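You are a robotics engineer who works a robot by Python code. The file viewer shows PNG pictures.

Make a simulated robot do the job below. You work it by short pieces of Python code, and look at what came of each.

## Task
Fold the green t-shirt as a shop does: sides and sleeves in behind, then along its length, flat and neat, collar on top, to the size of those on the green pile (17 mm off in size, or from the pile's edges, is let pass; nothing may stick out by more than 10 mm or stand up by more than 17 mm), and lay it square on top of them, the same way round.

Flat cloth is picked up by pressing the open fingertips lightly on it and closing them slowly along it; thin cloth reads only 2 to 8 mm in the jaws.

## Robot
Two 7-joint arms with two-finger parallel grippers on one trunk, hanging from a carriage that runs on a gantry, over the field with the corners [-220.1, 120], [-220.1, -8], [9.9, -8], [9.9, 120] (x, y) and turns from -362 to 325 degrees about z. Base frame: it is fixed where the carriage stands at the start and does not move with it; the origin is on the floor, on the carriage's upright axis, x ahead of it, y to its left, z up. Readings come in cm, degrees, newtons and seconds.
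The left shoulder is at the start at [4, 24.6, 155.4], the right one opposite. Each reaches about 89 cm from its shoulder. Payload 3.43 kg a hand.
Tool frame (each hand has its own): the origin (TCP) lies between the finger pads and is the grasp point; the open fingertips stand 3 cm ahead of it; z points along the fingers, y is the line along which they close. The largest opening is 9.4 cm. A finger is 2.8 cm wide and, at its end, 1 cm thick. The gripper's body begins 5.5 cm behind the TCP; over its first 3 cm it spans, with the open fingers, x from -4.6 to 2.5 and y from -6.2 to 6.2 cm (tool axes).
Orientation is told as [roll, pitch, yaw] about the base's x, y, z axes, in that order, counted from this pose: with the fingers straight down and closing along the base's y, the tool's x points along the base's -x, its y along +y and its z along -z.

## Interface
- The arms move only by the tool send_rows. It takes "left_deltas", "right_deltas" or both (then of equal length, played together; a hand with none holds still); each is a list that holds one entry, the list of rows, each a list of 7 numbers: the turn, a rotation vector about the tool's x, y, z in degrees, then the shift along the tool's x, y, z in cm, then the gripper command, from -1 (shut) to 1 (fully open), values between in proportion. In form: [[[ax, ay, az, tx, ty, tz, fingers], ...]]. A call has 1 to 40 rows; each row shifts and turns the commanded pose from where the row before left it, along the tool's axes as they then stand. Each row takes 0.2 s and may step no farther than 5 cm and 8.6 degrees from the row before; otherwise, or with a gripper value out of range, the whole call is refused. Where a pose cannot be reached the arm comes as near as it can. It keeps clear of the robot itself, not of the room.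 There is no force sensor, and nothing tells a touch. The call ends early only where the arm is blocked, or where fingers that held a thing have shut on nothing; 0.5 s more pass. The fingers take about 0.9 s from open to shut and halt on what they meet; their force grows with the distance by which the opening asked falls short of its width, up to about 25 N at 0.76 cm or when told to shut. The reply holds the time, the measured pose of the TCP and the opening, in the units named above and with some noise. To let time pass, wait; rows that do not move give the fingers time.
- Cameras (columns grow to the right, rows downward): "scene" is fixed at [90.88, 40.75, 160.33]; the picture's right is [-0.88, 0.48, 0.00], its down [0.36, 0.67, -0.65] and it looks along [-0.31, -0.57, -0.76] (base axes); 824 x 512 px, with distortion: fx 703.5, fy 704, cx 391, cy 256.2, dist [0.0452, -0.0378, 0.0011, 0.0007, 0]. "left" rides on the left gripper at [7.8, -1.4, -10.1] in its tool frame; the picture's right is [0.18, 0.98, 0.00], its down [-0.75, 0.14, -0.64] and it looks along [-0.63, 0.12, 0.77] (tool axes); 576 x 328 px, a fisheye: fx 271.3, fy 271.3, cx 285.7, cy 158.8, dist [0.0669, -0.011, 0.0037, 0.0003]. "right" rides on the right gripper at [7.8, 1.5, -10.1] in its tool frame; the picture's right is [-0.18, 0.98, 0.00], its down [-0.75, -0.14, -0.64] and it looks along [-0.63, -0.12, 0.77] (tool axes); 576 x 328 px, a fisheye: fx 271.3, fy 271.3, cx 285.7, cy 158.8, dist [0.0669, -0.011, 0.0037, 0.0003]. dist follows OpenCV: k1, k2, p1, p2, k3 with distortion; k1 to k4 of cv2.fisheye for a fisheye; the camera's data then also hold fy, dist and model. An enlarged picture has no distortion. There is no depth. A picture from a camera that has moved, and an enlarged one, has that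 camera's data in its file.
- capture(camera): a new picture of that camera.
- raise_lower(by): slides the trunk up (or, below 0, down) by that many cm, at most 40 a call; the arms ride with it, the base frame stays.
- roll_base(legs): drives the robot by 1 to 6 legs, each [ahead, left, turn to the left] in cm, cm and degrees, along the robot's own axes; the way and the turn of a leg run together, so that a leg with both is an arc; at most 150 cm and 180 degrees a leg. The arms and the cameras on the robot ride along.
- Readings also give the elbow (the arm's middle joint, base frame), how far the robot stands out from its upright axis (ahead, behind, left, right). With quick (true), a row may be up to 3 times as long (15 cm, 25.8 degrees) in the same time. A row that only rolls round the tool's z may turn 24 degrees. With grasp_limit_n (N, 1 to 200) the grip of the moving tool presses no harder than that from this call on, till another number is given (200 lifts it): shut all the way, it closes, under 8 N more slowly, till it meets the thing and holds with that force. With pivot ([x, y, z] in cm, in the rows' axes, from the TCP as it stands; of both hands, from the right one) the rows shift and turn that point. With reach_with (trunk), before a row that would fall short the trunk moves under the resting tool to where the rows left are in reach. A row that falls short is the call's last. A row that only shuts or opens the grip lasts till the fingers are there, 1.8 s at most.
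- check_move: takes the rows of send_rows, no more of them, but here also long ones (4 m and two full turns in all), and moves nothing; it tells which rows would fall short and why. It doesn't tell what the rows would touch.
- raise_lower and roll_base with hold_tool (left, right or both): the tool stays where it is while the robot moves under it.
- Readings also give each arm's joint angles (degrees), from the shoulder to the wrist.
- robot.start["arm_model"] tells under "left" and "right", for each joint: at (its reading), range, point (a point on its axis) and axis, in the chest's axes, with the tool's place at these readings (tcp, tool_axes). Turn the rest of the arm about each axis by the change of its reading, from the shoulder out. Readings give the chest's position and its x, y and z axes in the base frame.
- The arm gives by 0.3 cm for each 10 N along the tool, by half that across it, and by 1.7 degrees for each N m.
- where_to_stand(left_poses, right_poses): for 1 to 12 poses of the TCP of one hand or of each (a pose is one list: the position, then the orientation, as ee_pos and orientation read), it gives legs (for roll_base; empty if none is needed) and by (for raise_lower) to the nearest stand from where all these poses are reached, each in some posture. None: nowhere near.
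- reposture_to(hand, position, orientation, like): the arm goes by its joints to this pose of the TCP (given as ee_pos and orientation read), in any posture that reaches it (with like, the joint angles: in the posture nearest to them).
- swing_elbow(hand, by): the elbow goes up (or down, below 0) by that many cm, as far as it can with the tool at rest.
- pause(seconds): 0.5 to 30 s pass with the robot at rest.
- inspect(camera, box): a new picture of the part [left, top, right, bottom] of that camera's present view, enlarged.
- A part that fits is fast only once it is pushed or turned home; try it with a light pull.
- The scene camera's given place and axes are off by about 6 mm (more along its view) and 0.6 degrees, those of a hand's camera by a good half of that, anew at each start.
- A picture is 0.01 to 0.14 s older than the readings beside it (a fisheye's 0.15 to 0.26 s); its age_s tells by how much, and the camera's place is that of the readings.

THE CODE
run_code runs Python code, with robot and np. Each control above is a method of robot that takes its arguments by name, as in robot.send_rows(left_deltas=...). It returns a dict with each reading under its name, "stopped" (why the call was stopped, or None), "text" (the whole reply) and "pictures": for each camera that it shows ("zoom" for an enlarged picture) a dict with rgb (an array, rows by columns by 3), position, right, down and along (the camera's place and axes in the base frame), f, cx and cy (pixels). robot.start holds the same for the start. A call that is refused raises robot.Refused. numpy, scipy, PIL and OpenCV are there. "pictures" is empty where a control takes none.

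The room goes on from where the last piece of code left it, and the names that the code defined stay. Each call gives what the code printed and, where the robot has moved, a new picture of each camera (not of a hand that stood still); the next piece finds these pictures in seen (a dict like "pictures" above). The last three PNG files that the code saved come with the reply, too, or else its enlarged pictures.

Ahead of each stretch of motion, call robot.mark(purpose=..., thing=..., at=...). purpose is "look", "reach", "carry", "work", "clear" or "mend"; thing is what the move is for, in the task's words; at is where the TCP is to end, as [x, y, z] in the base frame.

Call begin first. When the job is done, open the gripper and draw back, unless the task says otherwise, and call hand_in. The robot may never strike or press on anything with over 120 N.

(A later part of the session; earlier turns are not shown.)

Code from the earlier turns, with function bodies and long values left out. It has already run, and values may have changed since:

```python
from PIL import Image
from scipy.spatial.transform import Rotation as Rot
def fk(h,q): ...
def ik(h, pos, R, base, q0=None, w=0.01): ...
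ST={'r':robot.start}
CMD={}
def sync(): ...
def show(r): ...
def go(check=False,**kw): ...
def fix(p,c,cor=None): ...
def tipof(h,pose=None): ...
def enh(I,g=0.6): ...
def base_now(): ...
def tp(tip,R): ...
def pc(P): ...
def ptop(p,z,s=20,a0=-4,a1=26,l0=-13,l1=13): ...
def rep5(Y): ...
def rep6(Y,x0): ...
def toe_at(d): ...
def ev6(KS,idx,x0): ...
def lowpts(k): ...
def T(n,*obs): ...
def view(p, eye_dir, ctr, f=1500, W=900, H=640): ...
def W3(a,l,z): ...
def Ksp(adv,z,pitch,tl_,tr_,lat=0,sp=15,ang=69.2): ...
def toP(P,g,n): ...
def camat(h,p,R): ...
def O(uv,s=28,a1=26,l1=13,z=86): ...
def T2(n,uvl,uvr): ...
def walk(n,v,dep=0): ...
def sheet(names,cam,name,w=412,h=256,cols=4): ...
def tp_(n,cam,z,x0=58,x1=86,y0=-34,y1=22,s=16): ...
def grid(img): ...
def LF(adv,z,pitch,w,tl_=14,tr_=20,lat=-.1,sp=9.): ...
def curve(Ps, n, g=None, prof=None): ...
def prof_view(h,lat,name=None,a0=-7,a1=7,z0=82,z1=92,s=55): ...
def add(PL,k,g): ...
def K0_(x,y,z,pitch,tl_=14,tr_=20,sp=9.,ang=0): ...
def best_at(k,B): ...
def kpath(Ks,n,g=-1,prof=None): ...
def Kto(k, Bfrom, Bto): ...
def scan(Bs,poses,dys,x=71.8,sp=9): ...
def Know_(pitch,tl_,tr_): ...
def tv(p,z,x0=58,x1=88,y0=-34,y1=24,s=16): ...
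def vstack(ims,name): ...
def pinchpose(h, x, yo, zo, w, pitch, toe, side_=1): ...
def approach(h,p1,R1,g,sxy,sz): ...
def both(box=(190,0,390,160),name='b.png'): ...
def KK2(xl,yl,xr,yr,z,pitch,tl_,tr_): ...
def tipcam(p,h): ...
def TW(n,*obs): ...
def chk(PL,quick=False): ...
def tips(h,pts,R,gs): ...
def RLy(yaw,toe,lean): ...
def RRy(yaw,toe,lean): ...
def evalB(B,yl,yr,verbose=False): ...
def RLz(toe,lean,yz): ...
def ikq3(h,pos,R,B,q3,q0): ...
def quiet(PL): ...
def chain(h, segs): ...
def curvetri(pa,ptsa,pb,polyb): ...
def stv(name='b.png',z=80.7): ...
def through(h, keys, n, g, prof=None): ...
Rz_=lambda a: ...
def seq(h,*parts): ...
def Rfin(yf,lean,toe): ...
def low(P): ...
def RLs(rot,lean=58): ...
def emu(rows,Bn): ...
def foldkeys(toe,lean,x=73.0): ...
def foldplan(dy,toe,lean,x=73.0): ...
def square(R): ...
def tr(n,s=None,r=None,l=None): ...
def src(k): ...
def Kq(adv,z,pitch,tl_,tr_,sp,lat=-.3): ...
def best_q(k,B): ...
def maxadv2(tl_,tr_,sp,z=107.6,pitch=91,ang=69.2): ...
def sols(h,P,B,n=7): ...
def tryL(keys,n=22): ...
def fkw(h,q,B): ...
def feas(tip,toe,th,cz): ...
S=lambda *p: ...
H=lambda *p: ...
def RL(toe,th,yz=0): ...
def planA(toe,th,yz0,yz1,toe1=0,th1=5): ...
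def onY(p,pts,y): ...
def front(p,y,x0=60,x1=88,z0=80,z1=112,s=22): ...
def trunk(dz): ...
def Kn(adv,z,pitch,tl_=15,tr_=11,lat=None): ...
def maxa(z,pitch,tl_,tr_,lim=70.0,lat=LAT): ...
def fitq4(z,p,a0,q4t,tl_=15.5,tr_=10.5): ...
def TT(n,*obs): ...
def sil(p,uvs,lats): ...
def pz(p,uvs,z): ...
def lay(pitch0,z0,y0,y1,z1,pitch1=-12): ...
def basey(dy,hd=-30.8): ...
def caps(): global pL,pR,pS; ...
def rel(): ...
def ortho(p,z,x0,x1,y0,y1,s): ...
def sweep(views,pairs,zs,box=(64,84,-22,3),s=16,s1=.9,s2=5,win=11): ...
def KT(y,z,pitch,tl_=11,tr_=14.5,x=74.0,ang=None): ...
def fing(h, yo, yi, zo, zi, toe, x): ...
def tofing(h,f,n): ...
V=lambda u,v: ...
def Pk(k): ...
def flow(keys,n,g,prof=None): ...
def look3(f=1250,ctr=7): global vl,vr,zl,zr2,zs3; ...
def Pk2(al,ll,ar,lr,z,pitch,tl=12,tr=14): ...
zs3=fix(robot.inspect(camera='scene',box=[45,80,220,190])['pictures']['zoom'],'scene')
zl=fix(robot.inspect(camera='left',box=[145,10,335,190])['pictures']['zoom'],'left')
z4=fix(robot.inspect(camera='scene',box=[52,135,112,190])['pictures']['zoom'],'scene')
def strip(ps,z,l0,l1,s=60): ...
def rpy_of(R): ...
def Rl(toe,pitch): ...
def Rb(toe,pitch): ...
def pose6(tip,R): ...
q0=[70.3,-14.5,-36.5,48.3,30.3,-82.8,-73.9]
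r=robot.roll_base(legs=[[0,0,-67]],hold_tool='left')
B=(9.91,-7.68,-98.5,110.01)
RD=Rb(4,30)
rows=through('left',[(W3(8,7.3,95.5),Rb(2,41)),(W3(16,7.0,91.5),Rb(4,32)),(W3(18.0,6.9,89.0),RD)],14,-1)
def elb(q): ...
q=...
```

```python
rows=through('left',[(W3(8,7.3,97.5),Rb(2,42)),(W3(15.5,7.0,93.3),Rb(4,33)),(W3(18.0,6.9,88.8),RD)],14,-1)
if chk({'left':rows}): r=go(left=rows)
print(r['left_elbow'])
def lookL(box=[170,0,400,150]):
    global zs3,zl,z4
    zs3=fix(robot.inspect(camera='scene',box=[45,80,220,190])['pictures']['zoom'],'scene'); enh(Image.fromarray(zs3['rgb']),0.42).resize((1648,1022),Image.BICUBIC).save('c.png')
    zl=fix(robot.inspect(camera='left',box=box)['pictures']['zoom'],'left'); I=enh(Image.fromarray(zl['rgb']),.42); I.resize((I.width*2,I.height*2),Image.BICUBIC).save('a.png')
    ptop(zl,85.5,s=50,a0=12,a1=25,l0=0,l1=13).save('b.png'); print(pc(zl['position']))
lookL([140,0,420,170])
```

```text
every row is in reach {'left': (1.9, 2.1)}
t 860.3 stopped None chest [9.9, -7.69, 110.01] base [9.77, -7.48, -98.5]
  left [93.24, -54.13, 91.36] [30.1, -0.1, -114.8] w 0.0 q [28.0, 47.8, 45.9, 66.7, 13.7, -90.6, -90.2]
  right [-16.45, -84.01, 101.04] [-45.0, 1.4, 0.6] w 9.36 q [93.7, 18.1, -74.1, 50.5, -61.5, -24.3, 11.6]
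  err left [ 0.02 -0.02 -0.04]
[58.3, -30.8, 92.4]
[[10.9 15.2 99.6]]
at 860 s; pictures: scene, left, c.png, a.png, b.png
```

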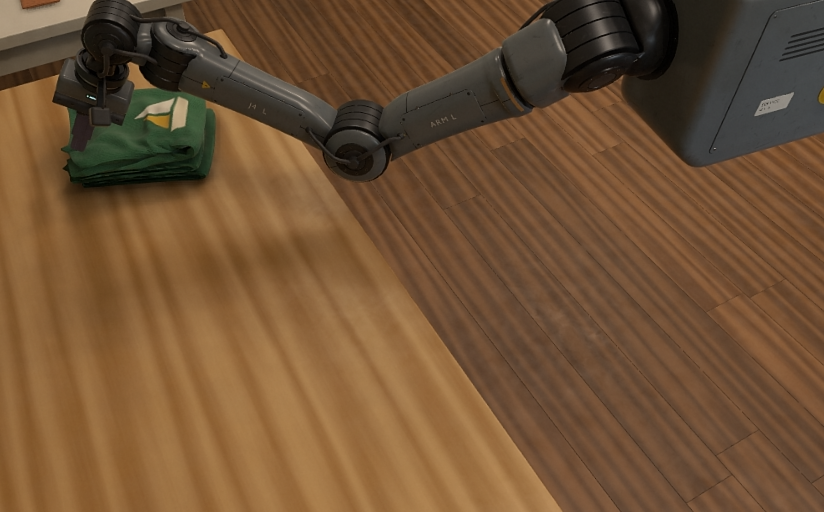

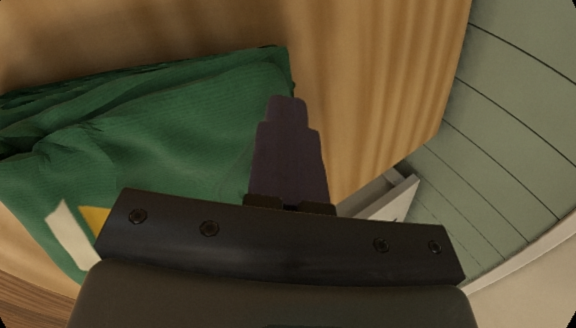

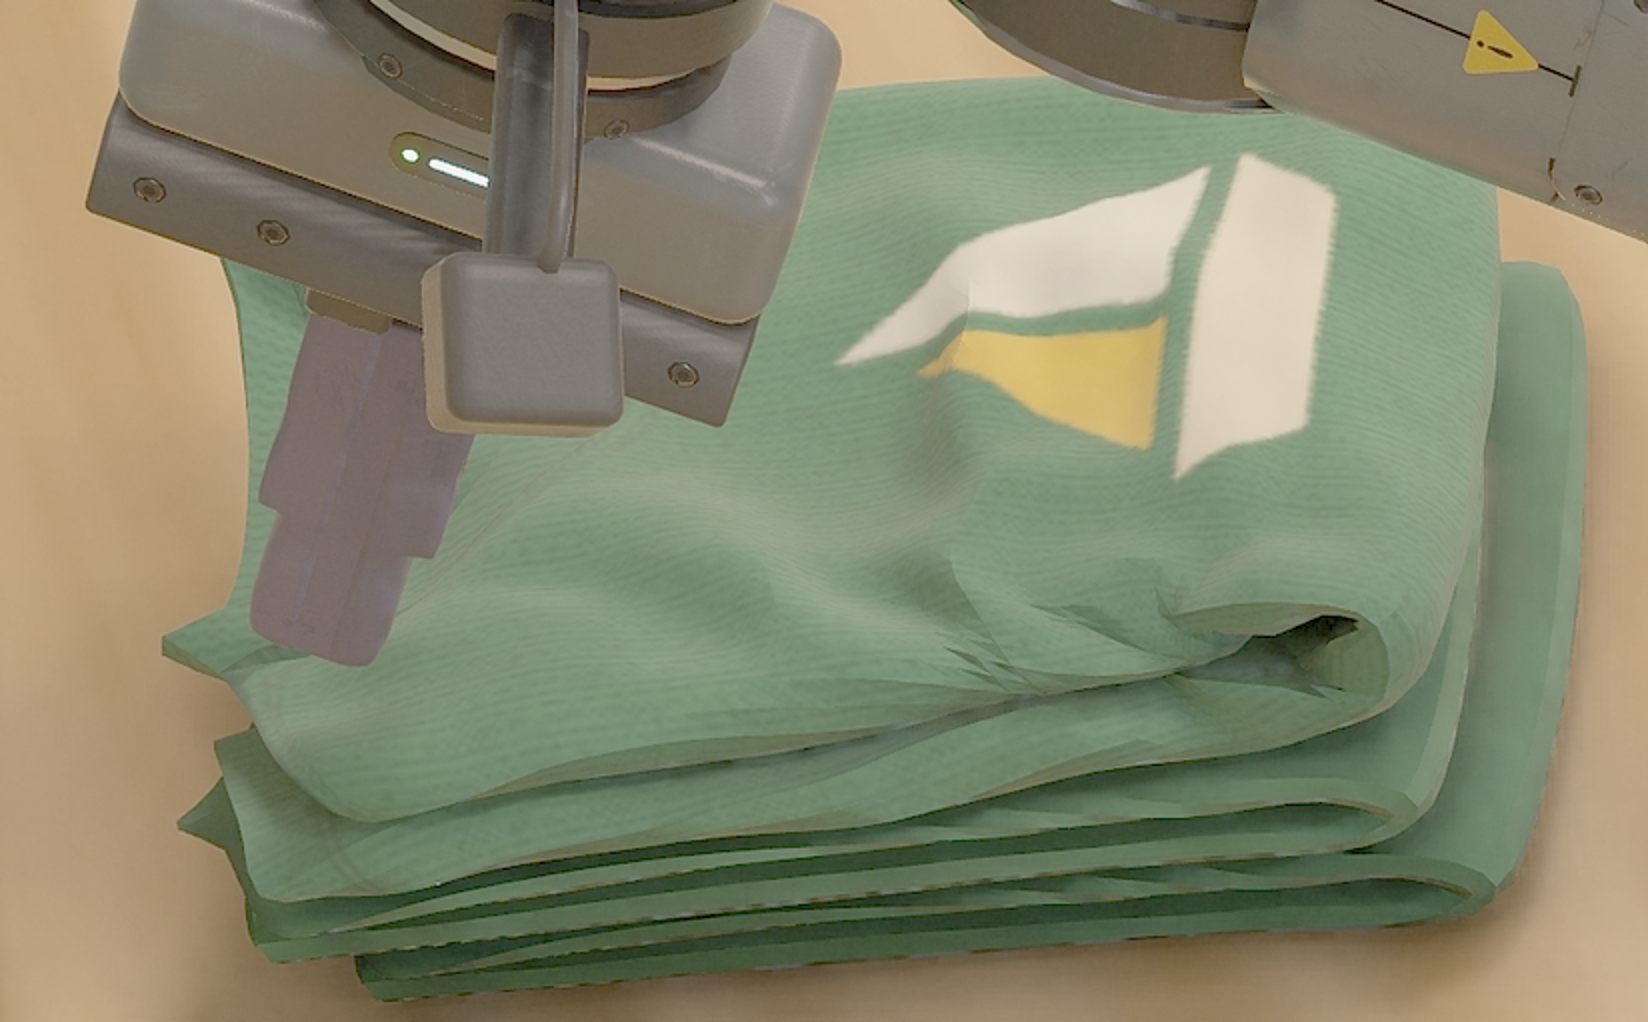

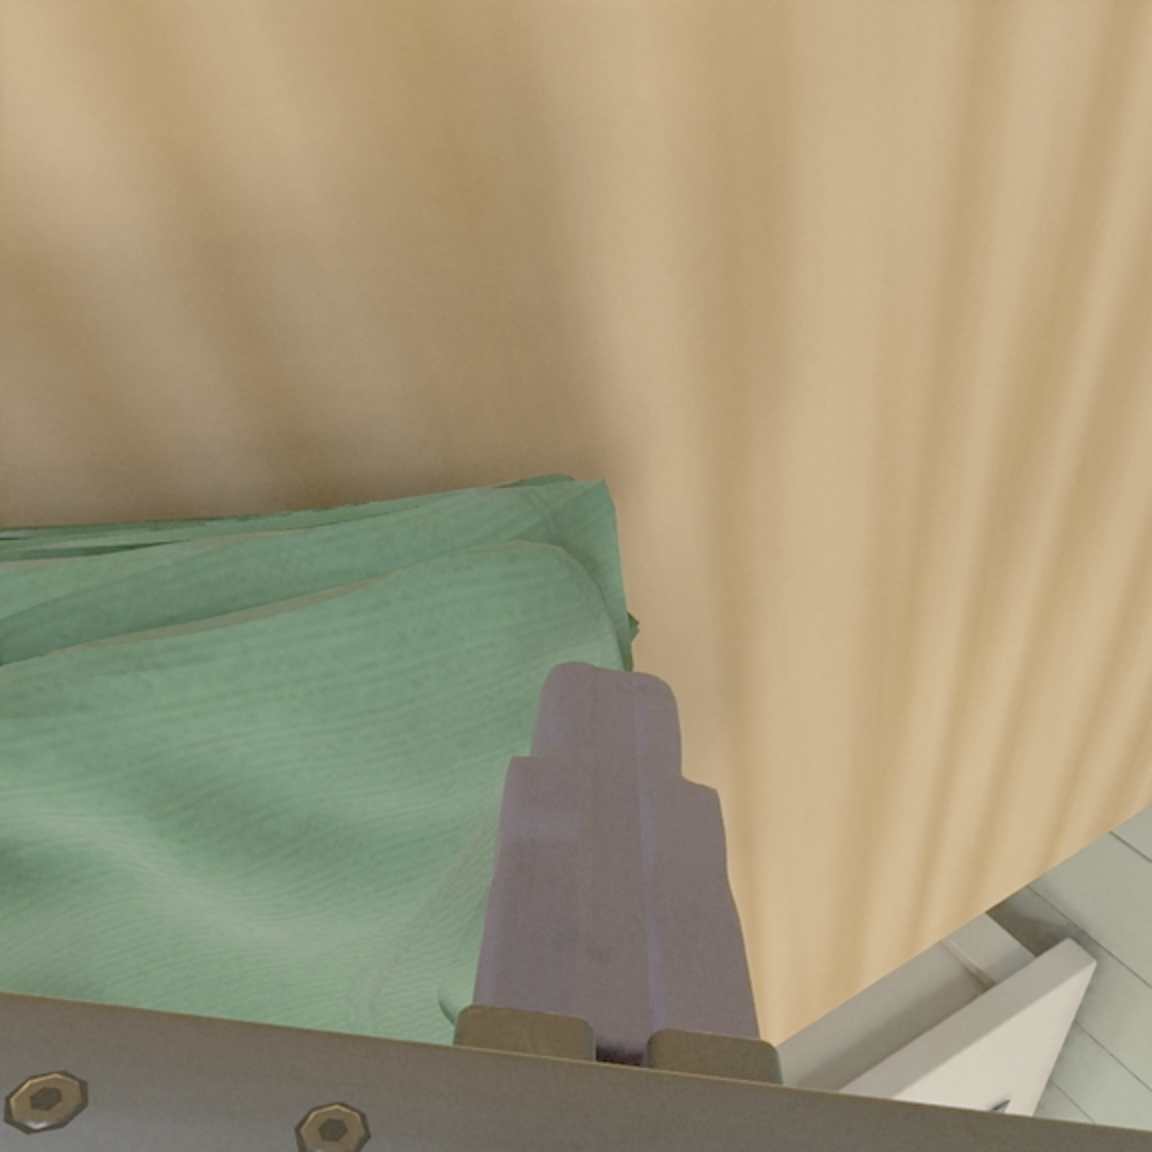

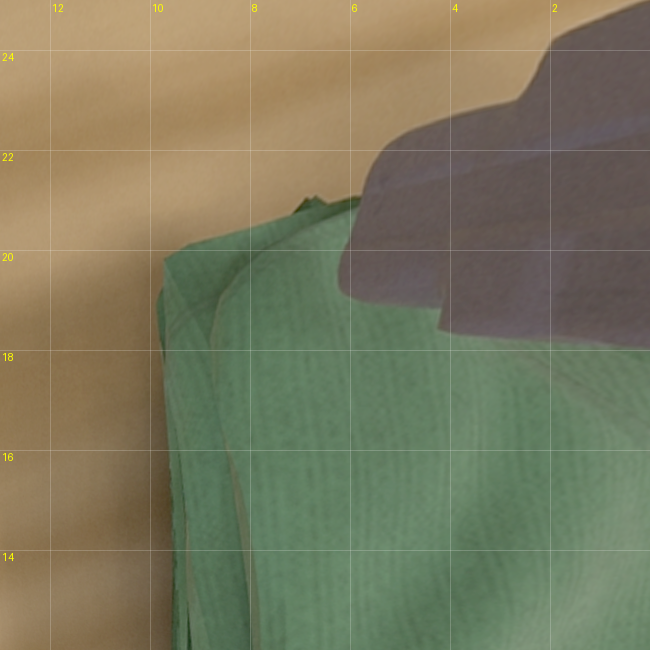

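```python
g=-1
rows=[tp(W3(a,6.95,z),RD)+(g,) for a,z in ((18.0,88.2),(18.0,87.3),(18.0,86.5),(18.0,86.0),(18.05,85.85),(18.25,85.85),(18.55,85.85),(18.8,85.85),(18.95,85.85))]
robot.mark(purpose='work',thing='left shoulder of the green t-shirt (smooth it over the hem)',at=[float(v) for v in rows[-1][0].round(1)])
if chk({'left':rows}): r=go(left=rows)
lookL([140,0,420,170])
```

```text
every row is in reach {'left': (0.9, 0.0)}
t 862.3 stopped None chest [9.9, -7.69, 110.01] base [9.76, -7.48, -98.5]
  left [94.12, -54.39, 88.47] [30.2, -0.1, -114.8] w 0.0 q [27.9, 46.8, 47.1, 63.1, 12.7, -86.1, -90.0]
  right [-16.45, -84.01, 101.04] [-45.0, 1.4, 0.6] w 9.36 q [93.7, 18.1, -74.1, 50.5, -61.5, -24.3, 11.6]
  err left [-0.    0.01  0.02]
[[11.8 15.3 96.7]]
at 862 s; pictures: scene, left, c.png, a.png, b.png
```

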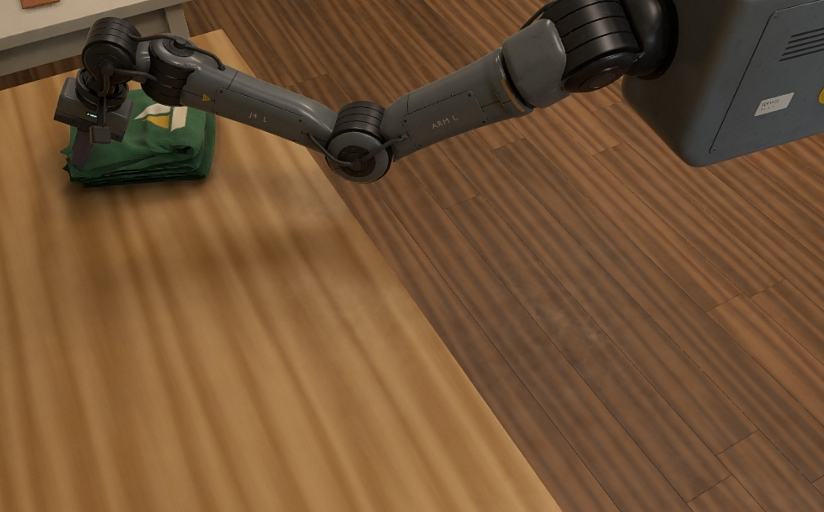

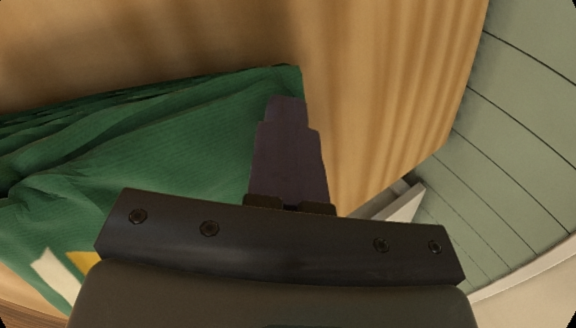

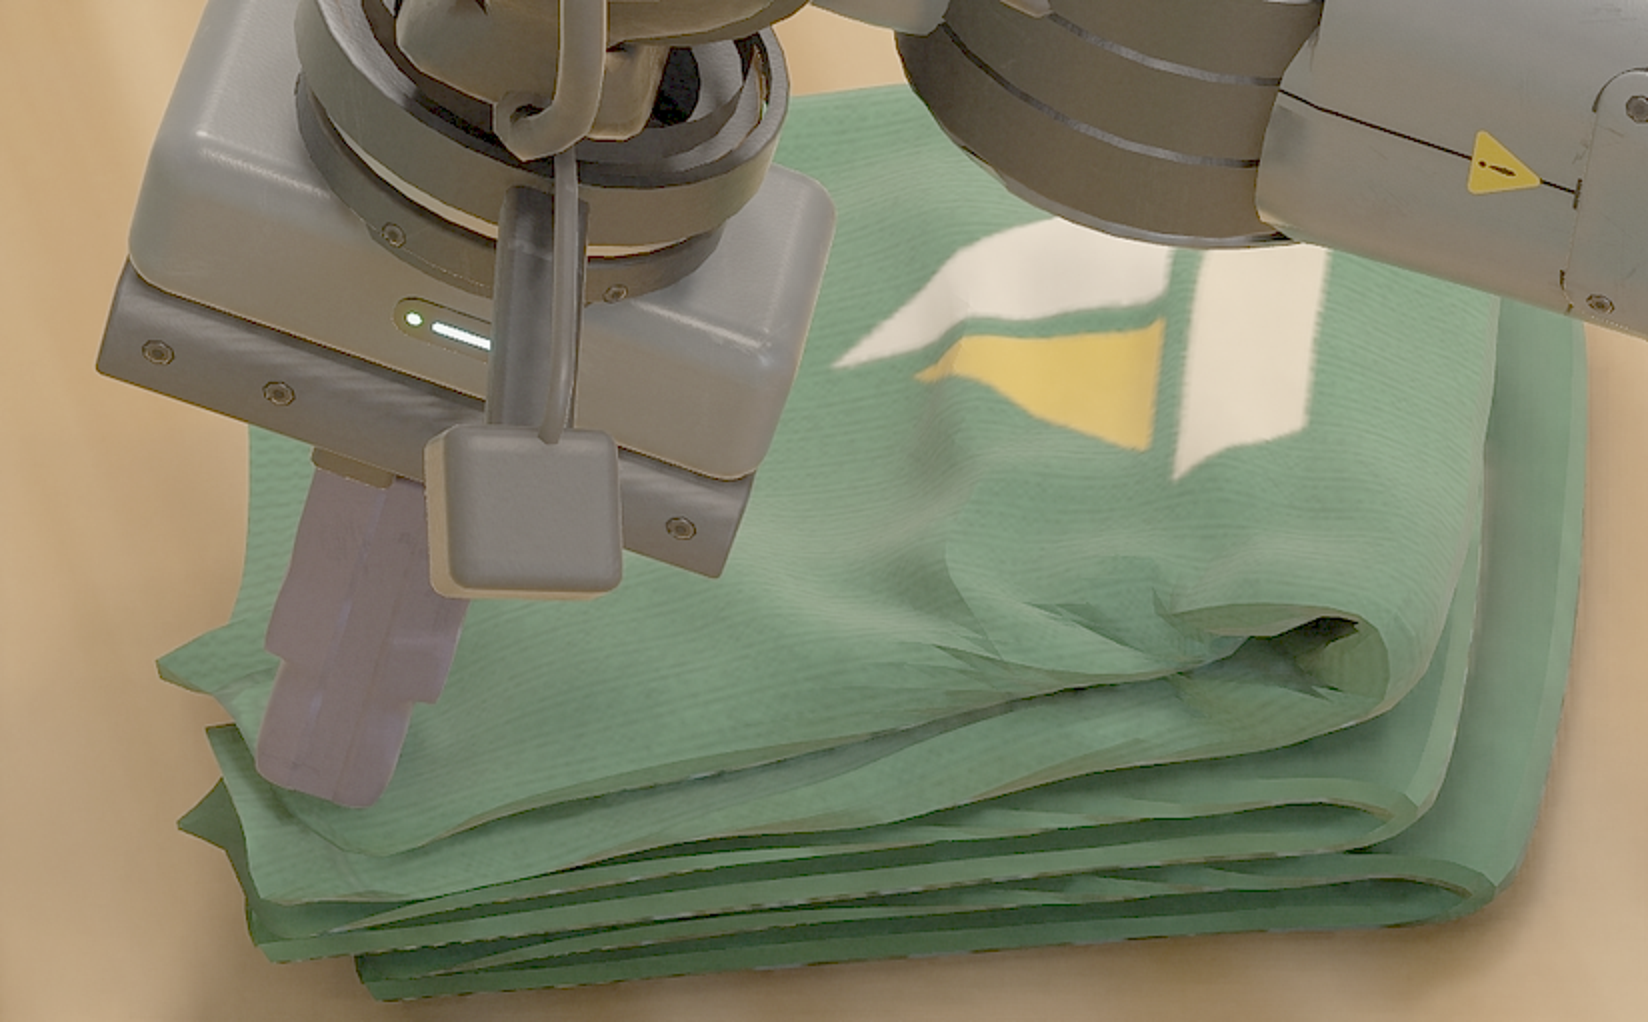

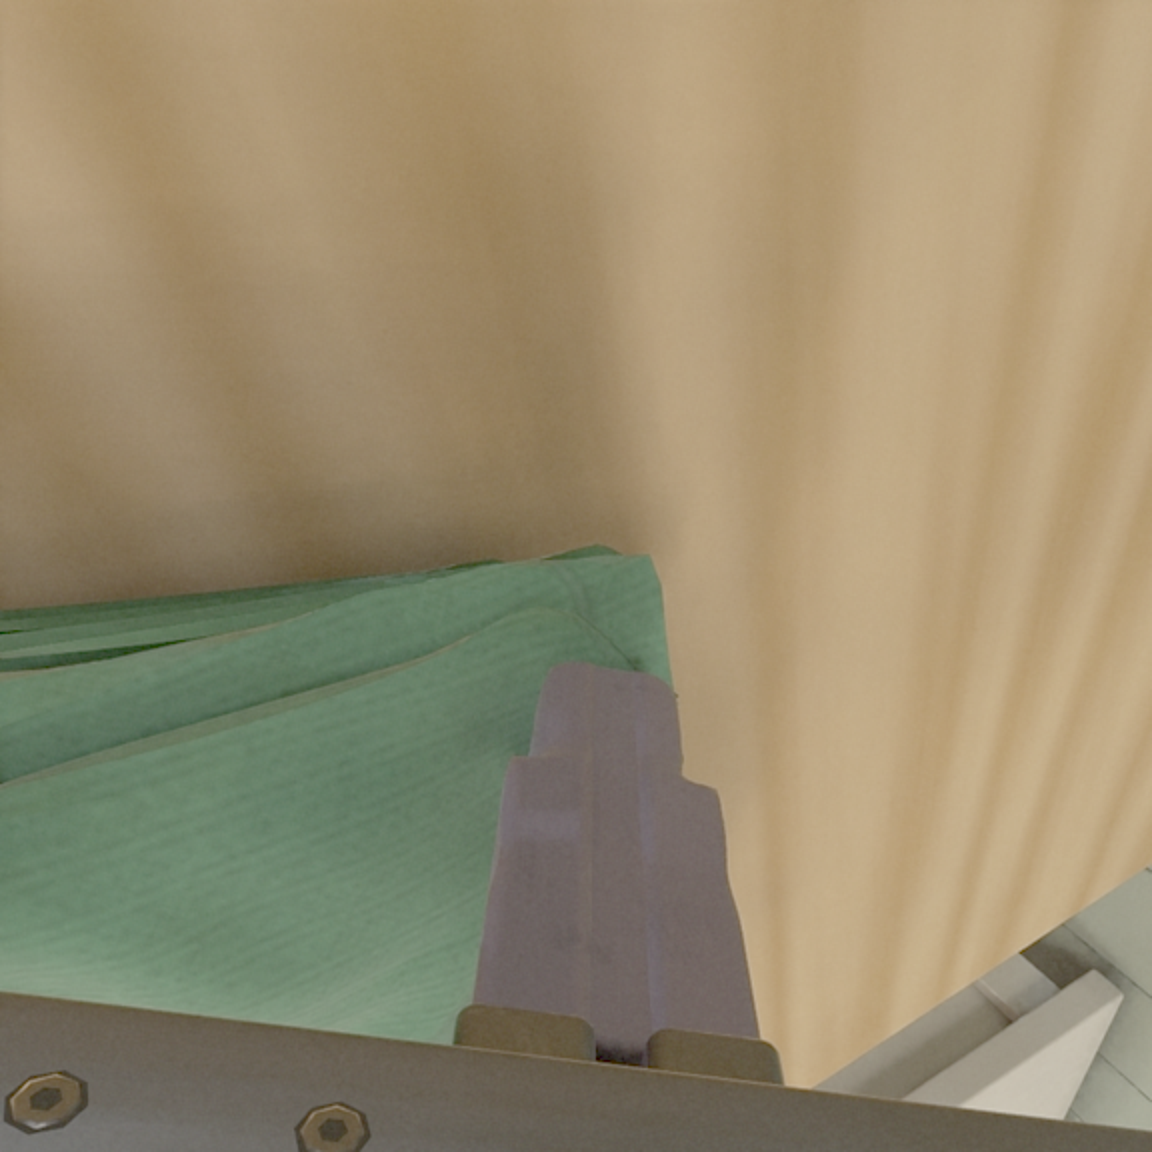

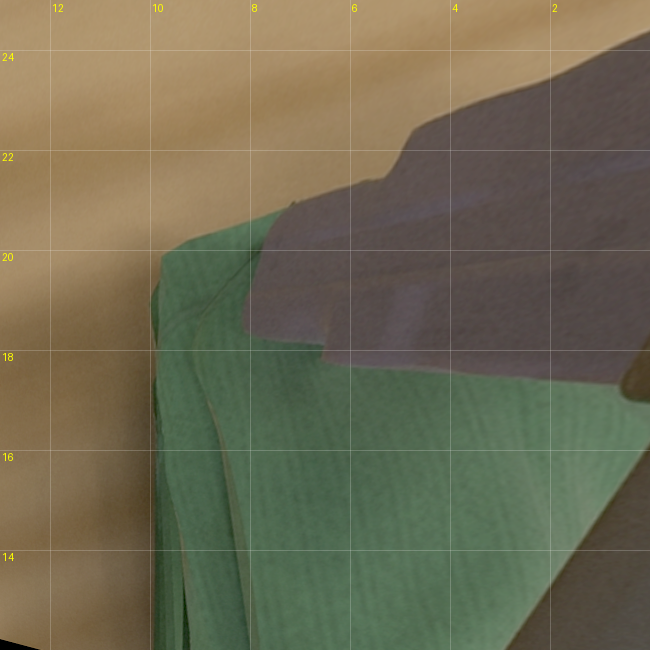

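```python
rows=[tp(W3(a,6.95,z),RD)+(-1,) for a,z in ((18.9,85.6),(18.9,85.42),(18.95,85.4),(19.15,85.4),(19.4,85.4),(19.6,85.4),(19.7,85.4))]
robot.mark(purpose='work',thing='left shoulder of the green t-shirt (smooth it over the hem)',at=[float(v) for v in rows[-1][0].round(1)])
if chk({'left':rows}): r=go(left=rows)
lookL([140,0,420,170])
```

```text
every row is in reach {'left': (0.3, 0.0)}
t 864.2 stopped None chest [9.91, -7.69, 110.01] base [9.77, -7.48, -98.5]
  left [94.81, -54.69, 88.0] [30.1, -0.1, -114.8] w 0.0 q [29.2, 47.6, 46.7, 60.2, 12.1, -84.3, -89.8]
  right [-16.45, -84.01, 101.04] [-45.0, 1.4, 0.6] w 9.36 q [93.7, 18.1, -74.1, 50.5, -61.5, -24.3, 11.6]
  err left [-0.01 -0.02  0.  ]
[[12.6 15.2 96.3]]
at 864 s; pictures: scene, left, c.png, a.png, b.png
```

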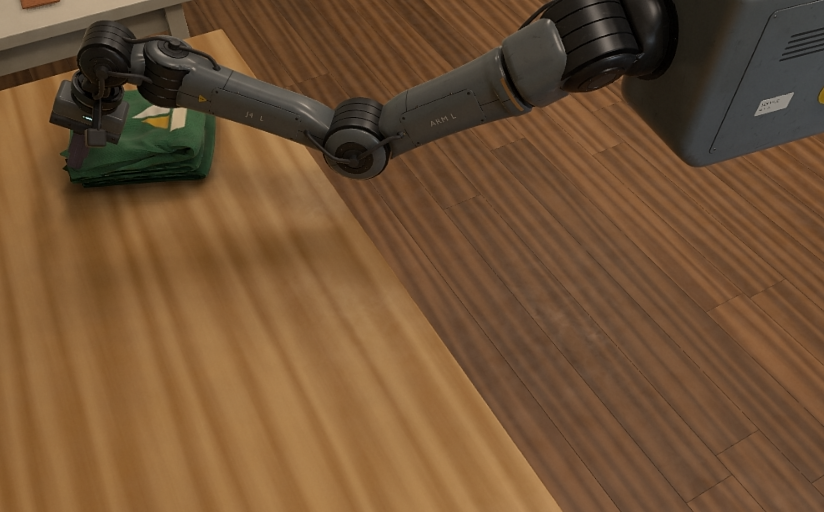

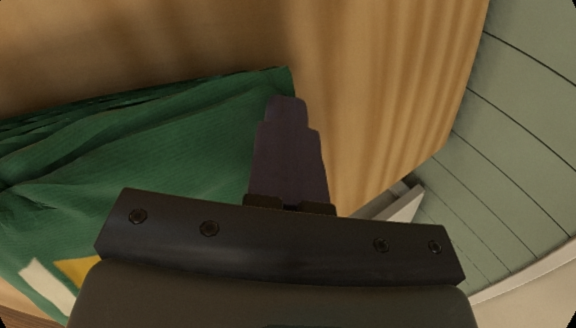

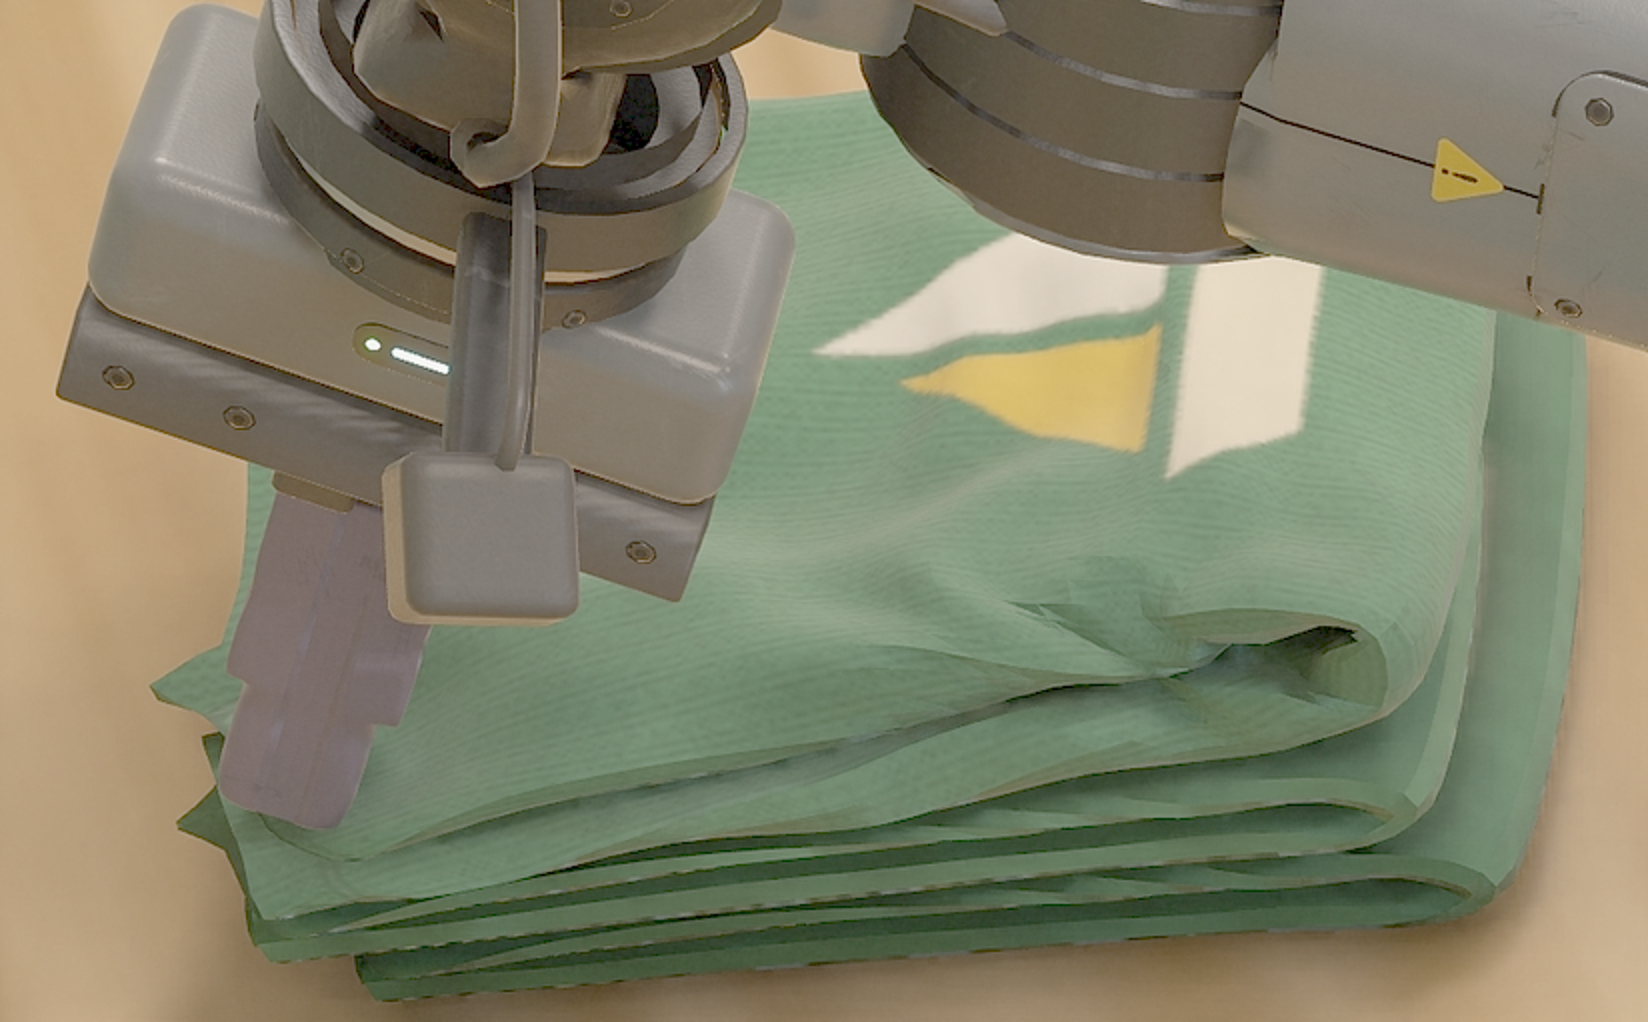

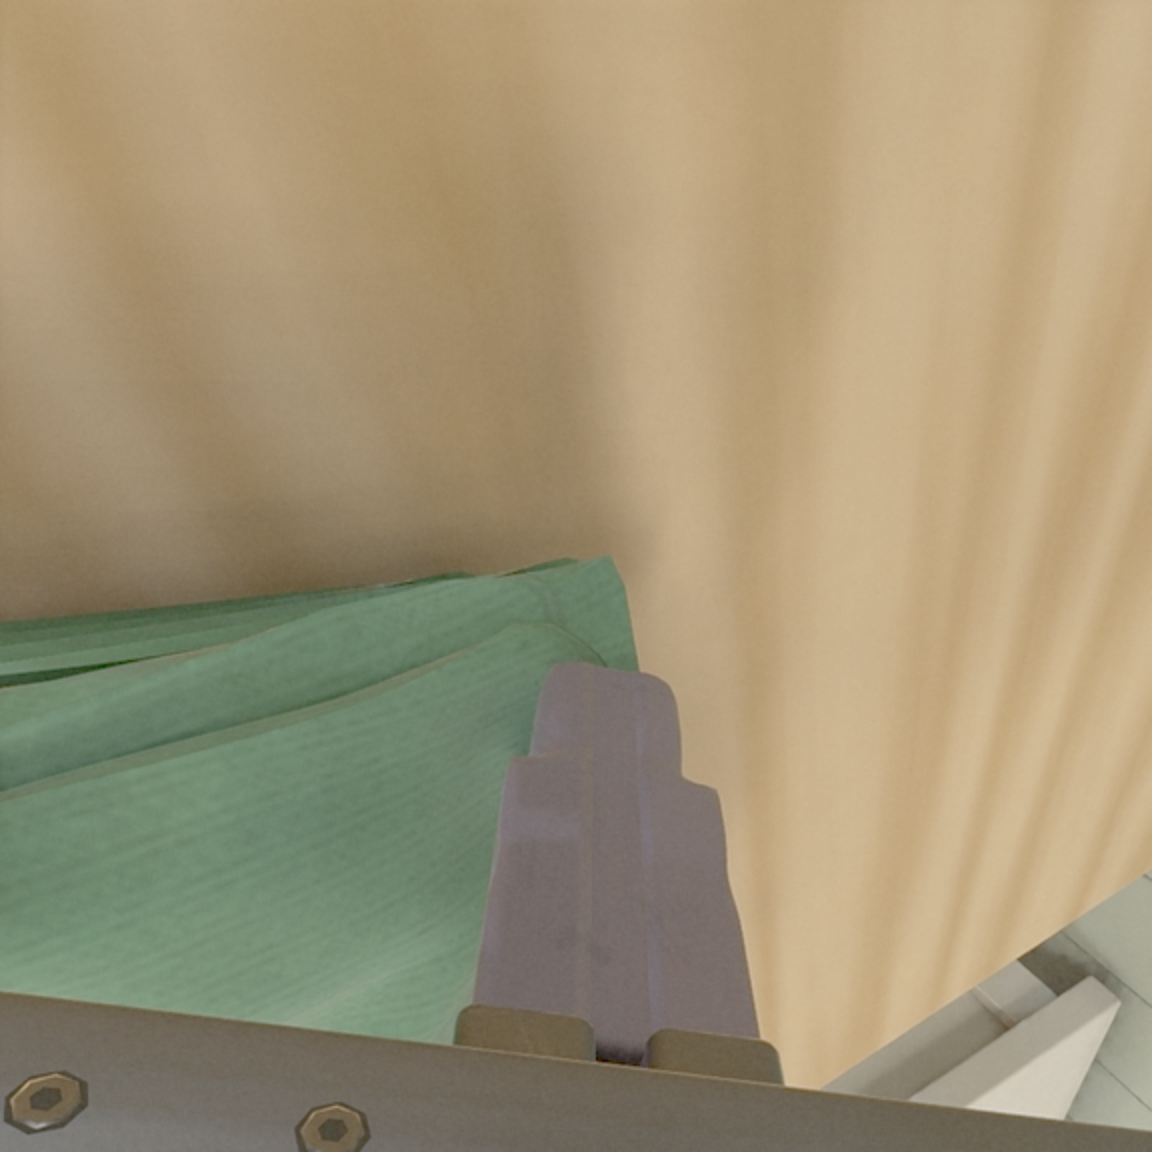

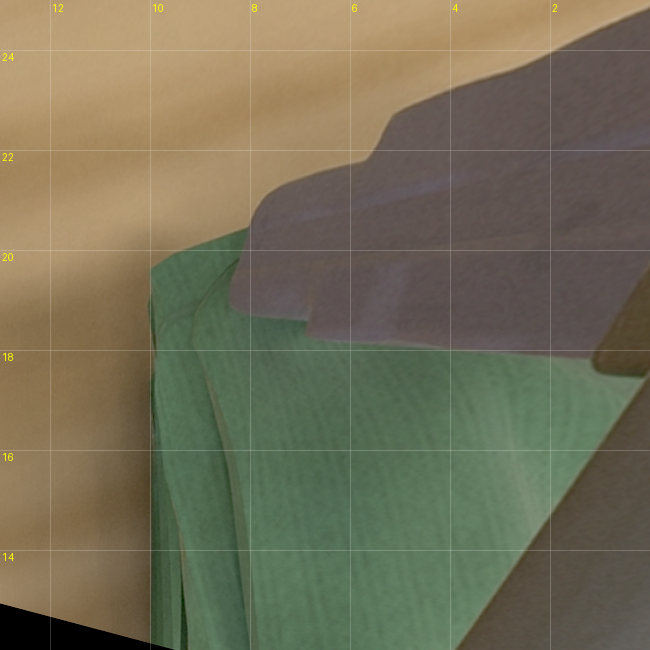

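```python
rows=[tp(W3(a,6.95,z),RD)+(-1,) for a,z in ((19.85,85.38),(20.05,85.35),(20.2,85.33),(20.22,85.33),(20.25,85.7),(20.3,86.5))]
RE=Rb(6,30)
for (a,l,z),s in (((20.3,7.4,87.5),.2),((20.2,8.6,88.2),.4),((20.1,10.1,88.2),.6),((20.0,11.2,87.6),.8),((20.0,11.6,86.9),1)):
    rows.append(tp(W3(a,l,z),Rb(4+2*s,30))+(-1,))
if chk({'left':rows}): r=go(left=rows)
lookL([140,40,420,200])
```

```text
every row is in reach {'left': (1.5, 0.4)}
t 866.9 stopped None chest [9.9, -7.69, 110.01] base [9.76, -7.48, -98.5]
  left [96.78, -50.4, 89.54] [29.9, -0.2, -116.5] w 0.0 q [26.2, 48.8, 54.6, 63.0, 8.9, -86.9, -94.3]
  right [-16.45, -84.01, 101.04] [-45.0, 1.4, 0.6] w 9.36 q [93.7, 18.1, -74.1, 50.5, -61.5, -24.3, 11.6]
  err left [ 0.   -0.02  0.04]
[[13.2 20.1 97.8]]
at 867 s; pictures: scene, left, c.png, a.png, b.png
```

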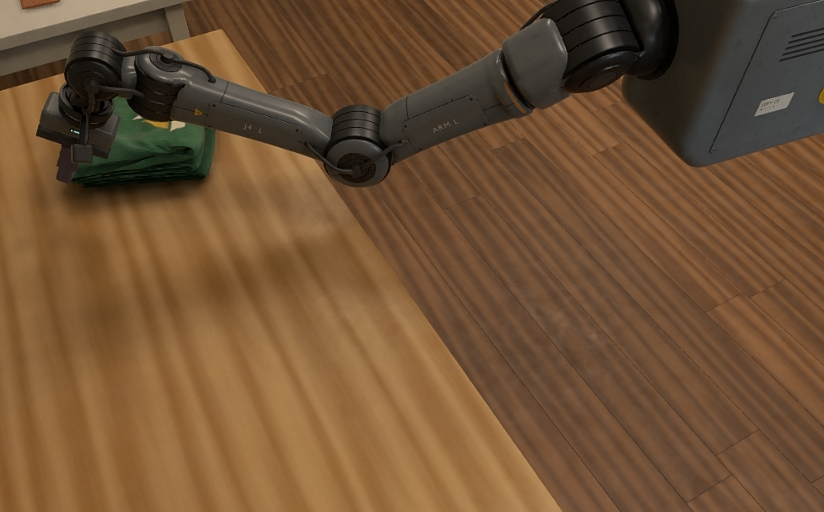

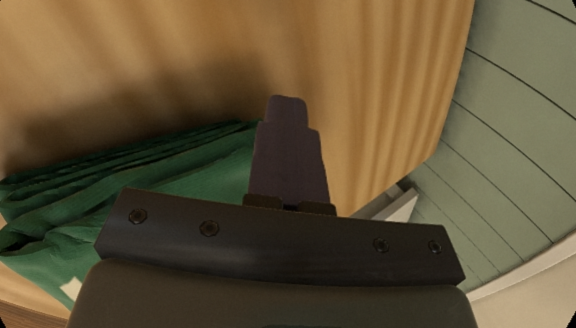

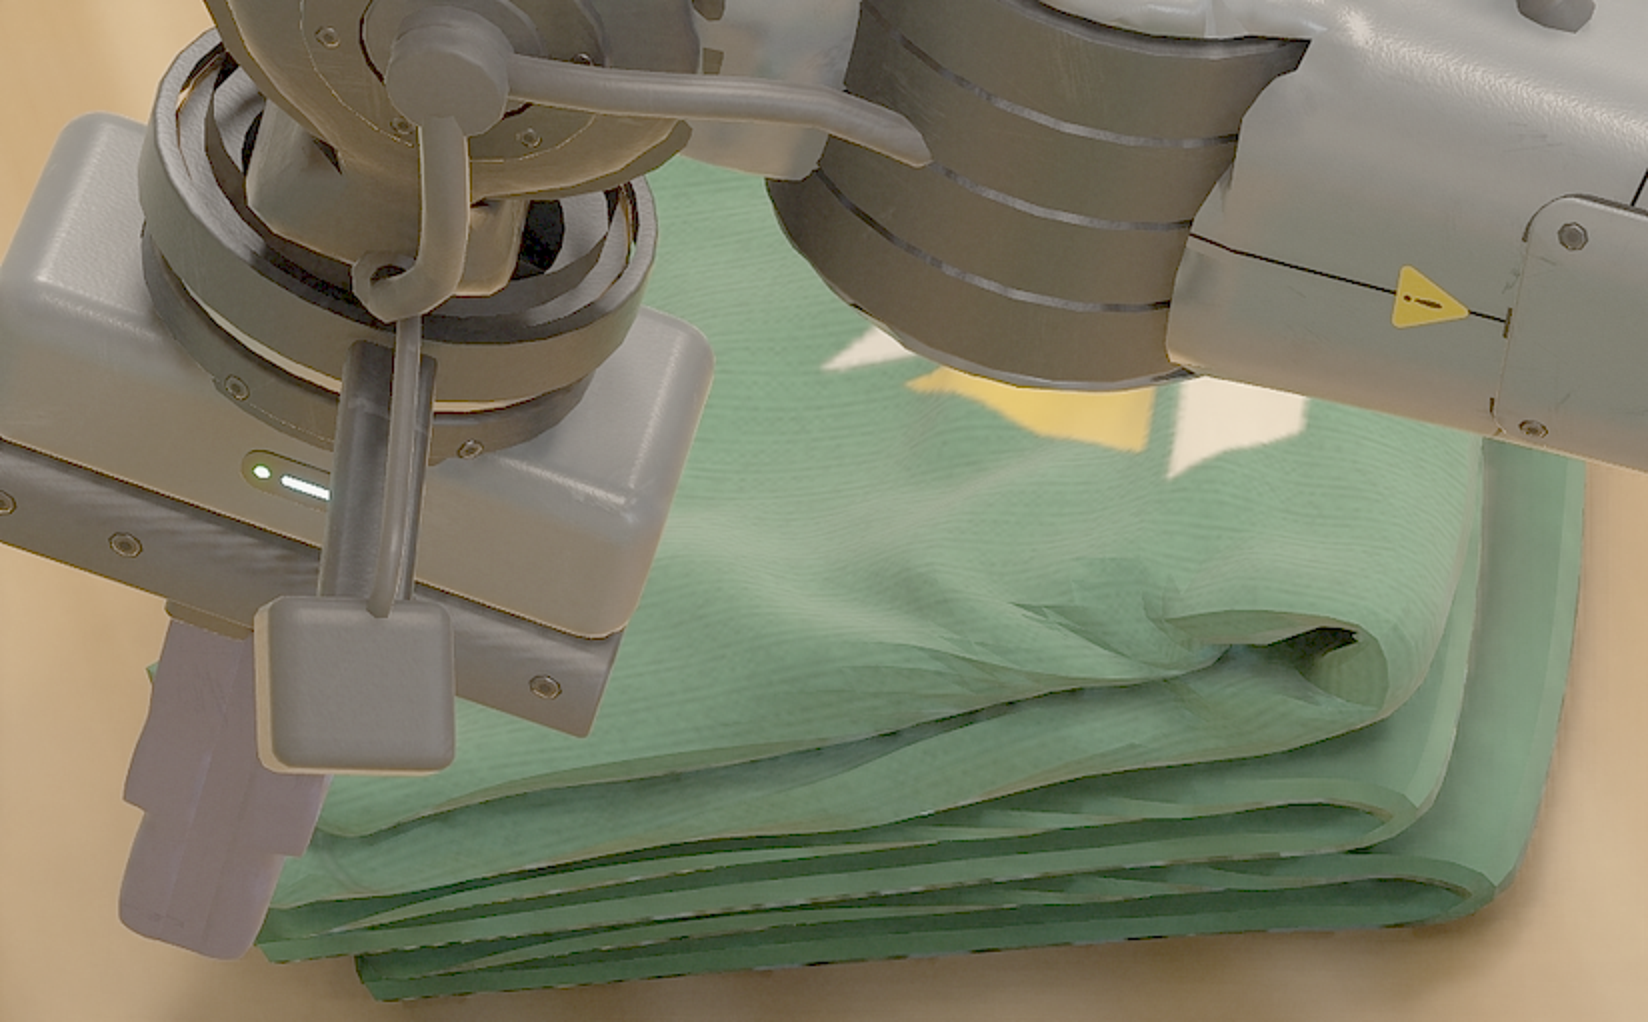

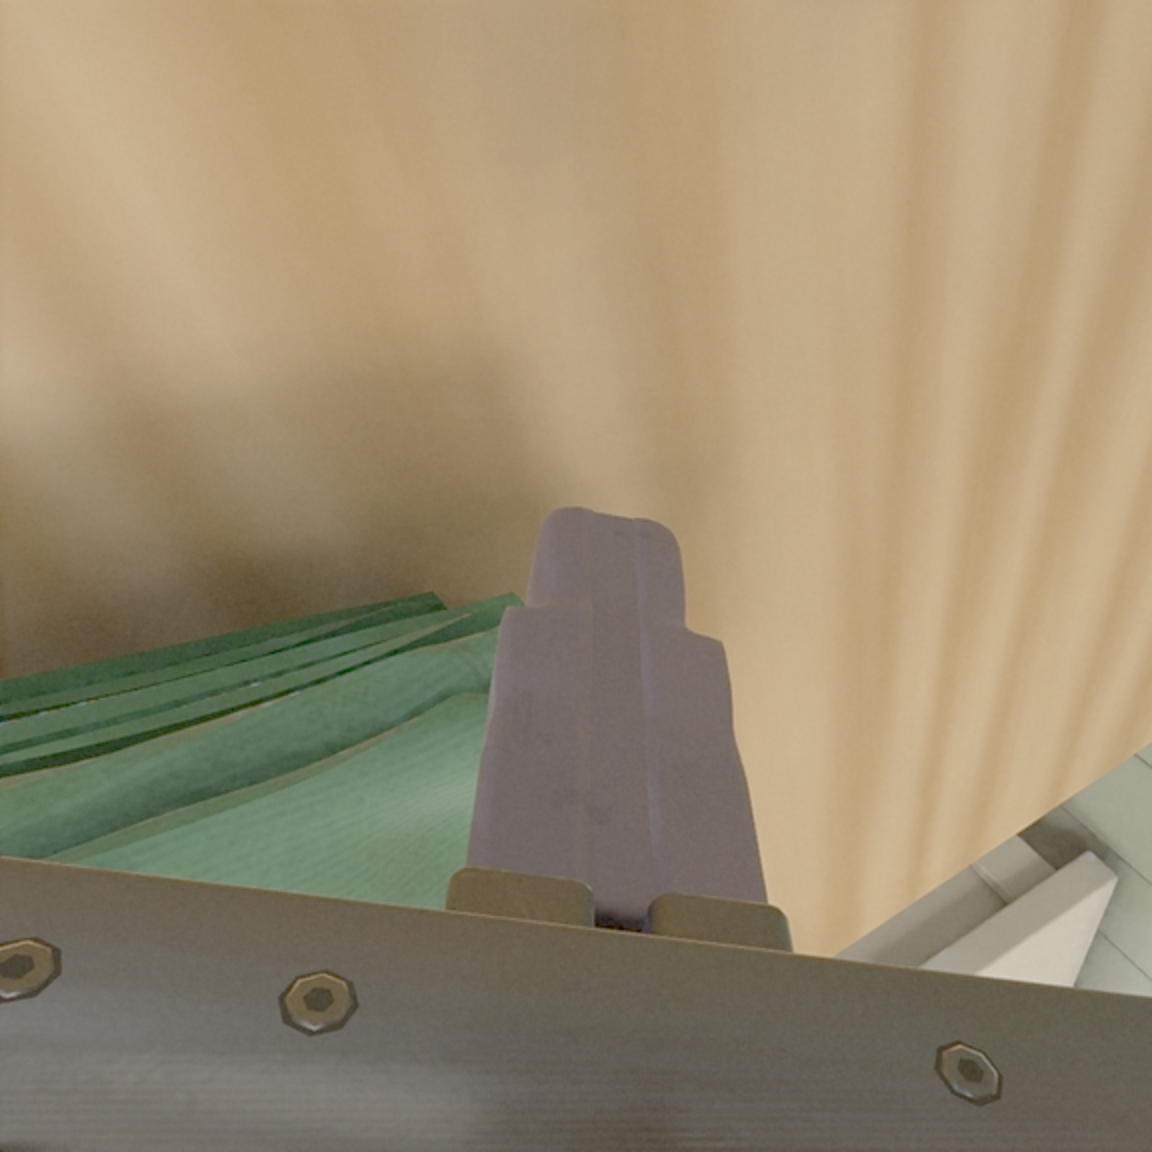

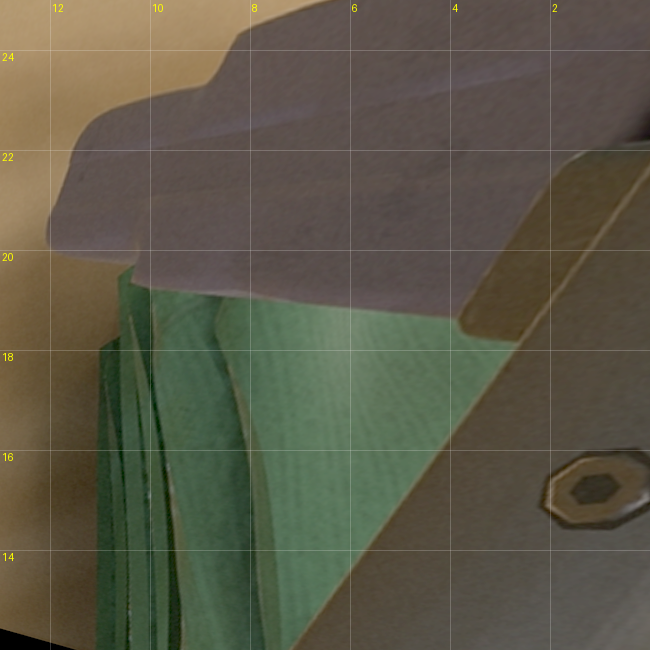

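```python
rows=[tp(W3(20.0,l,z),RE)+(-1,) for l,z in ((11.6,86.2),(11.55,85.3),(11.4,84.7),(11.1,84.5),(10.7,84.47),(10.3,84.47),(9.95,84.47),(9.7,84.47),(9.6,84.47))]
robot.mark(purpose='work',thing='left edge of the green t-shirt (pat it square with the pile)',at=[float(v) for v in rows[-1][0].round(1)])
if chk({'left':rows}): r=go(left=rows)
lookL([140,20,420,200])
```

```text
every row is in reach {'left': (0.9, 0.0)}
t 869.0 stopped None chest [9.94, -7.67, 110.01] base [9.77, -7.48, -98.5]
  left [96.15, -52.26, 87.13] [30.0, -0.1, -116.4] w 0.0 q [26.8, 47.3, 52.6, 60.8, 9.0, -83.7, -92.3]
  right [-16.4, -83.99, 101.02] [-45.0, 1.4, 0.6] w 9.36 q [93.7, 18.1, -74.1, 50.5, -61.5, -24.3, 11.6]
  err left [ 0.08 -0.01  0.06]
[[13.2 18.1 95.4]]
at 869 s; pictures: scene, left, c.png, a.png, b.png
```

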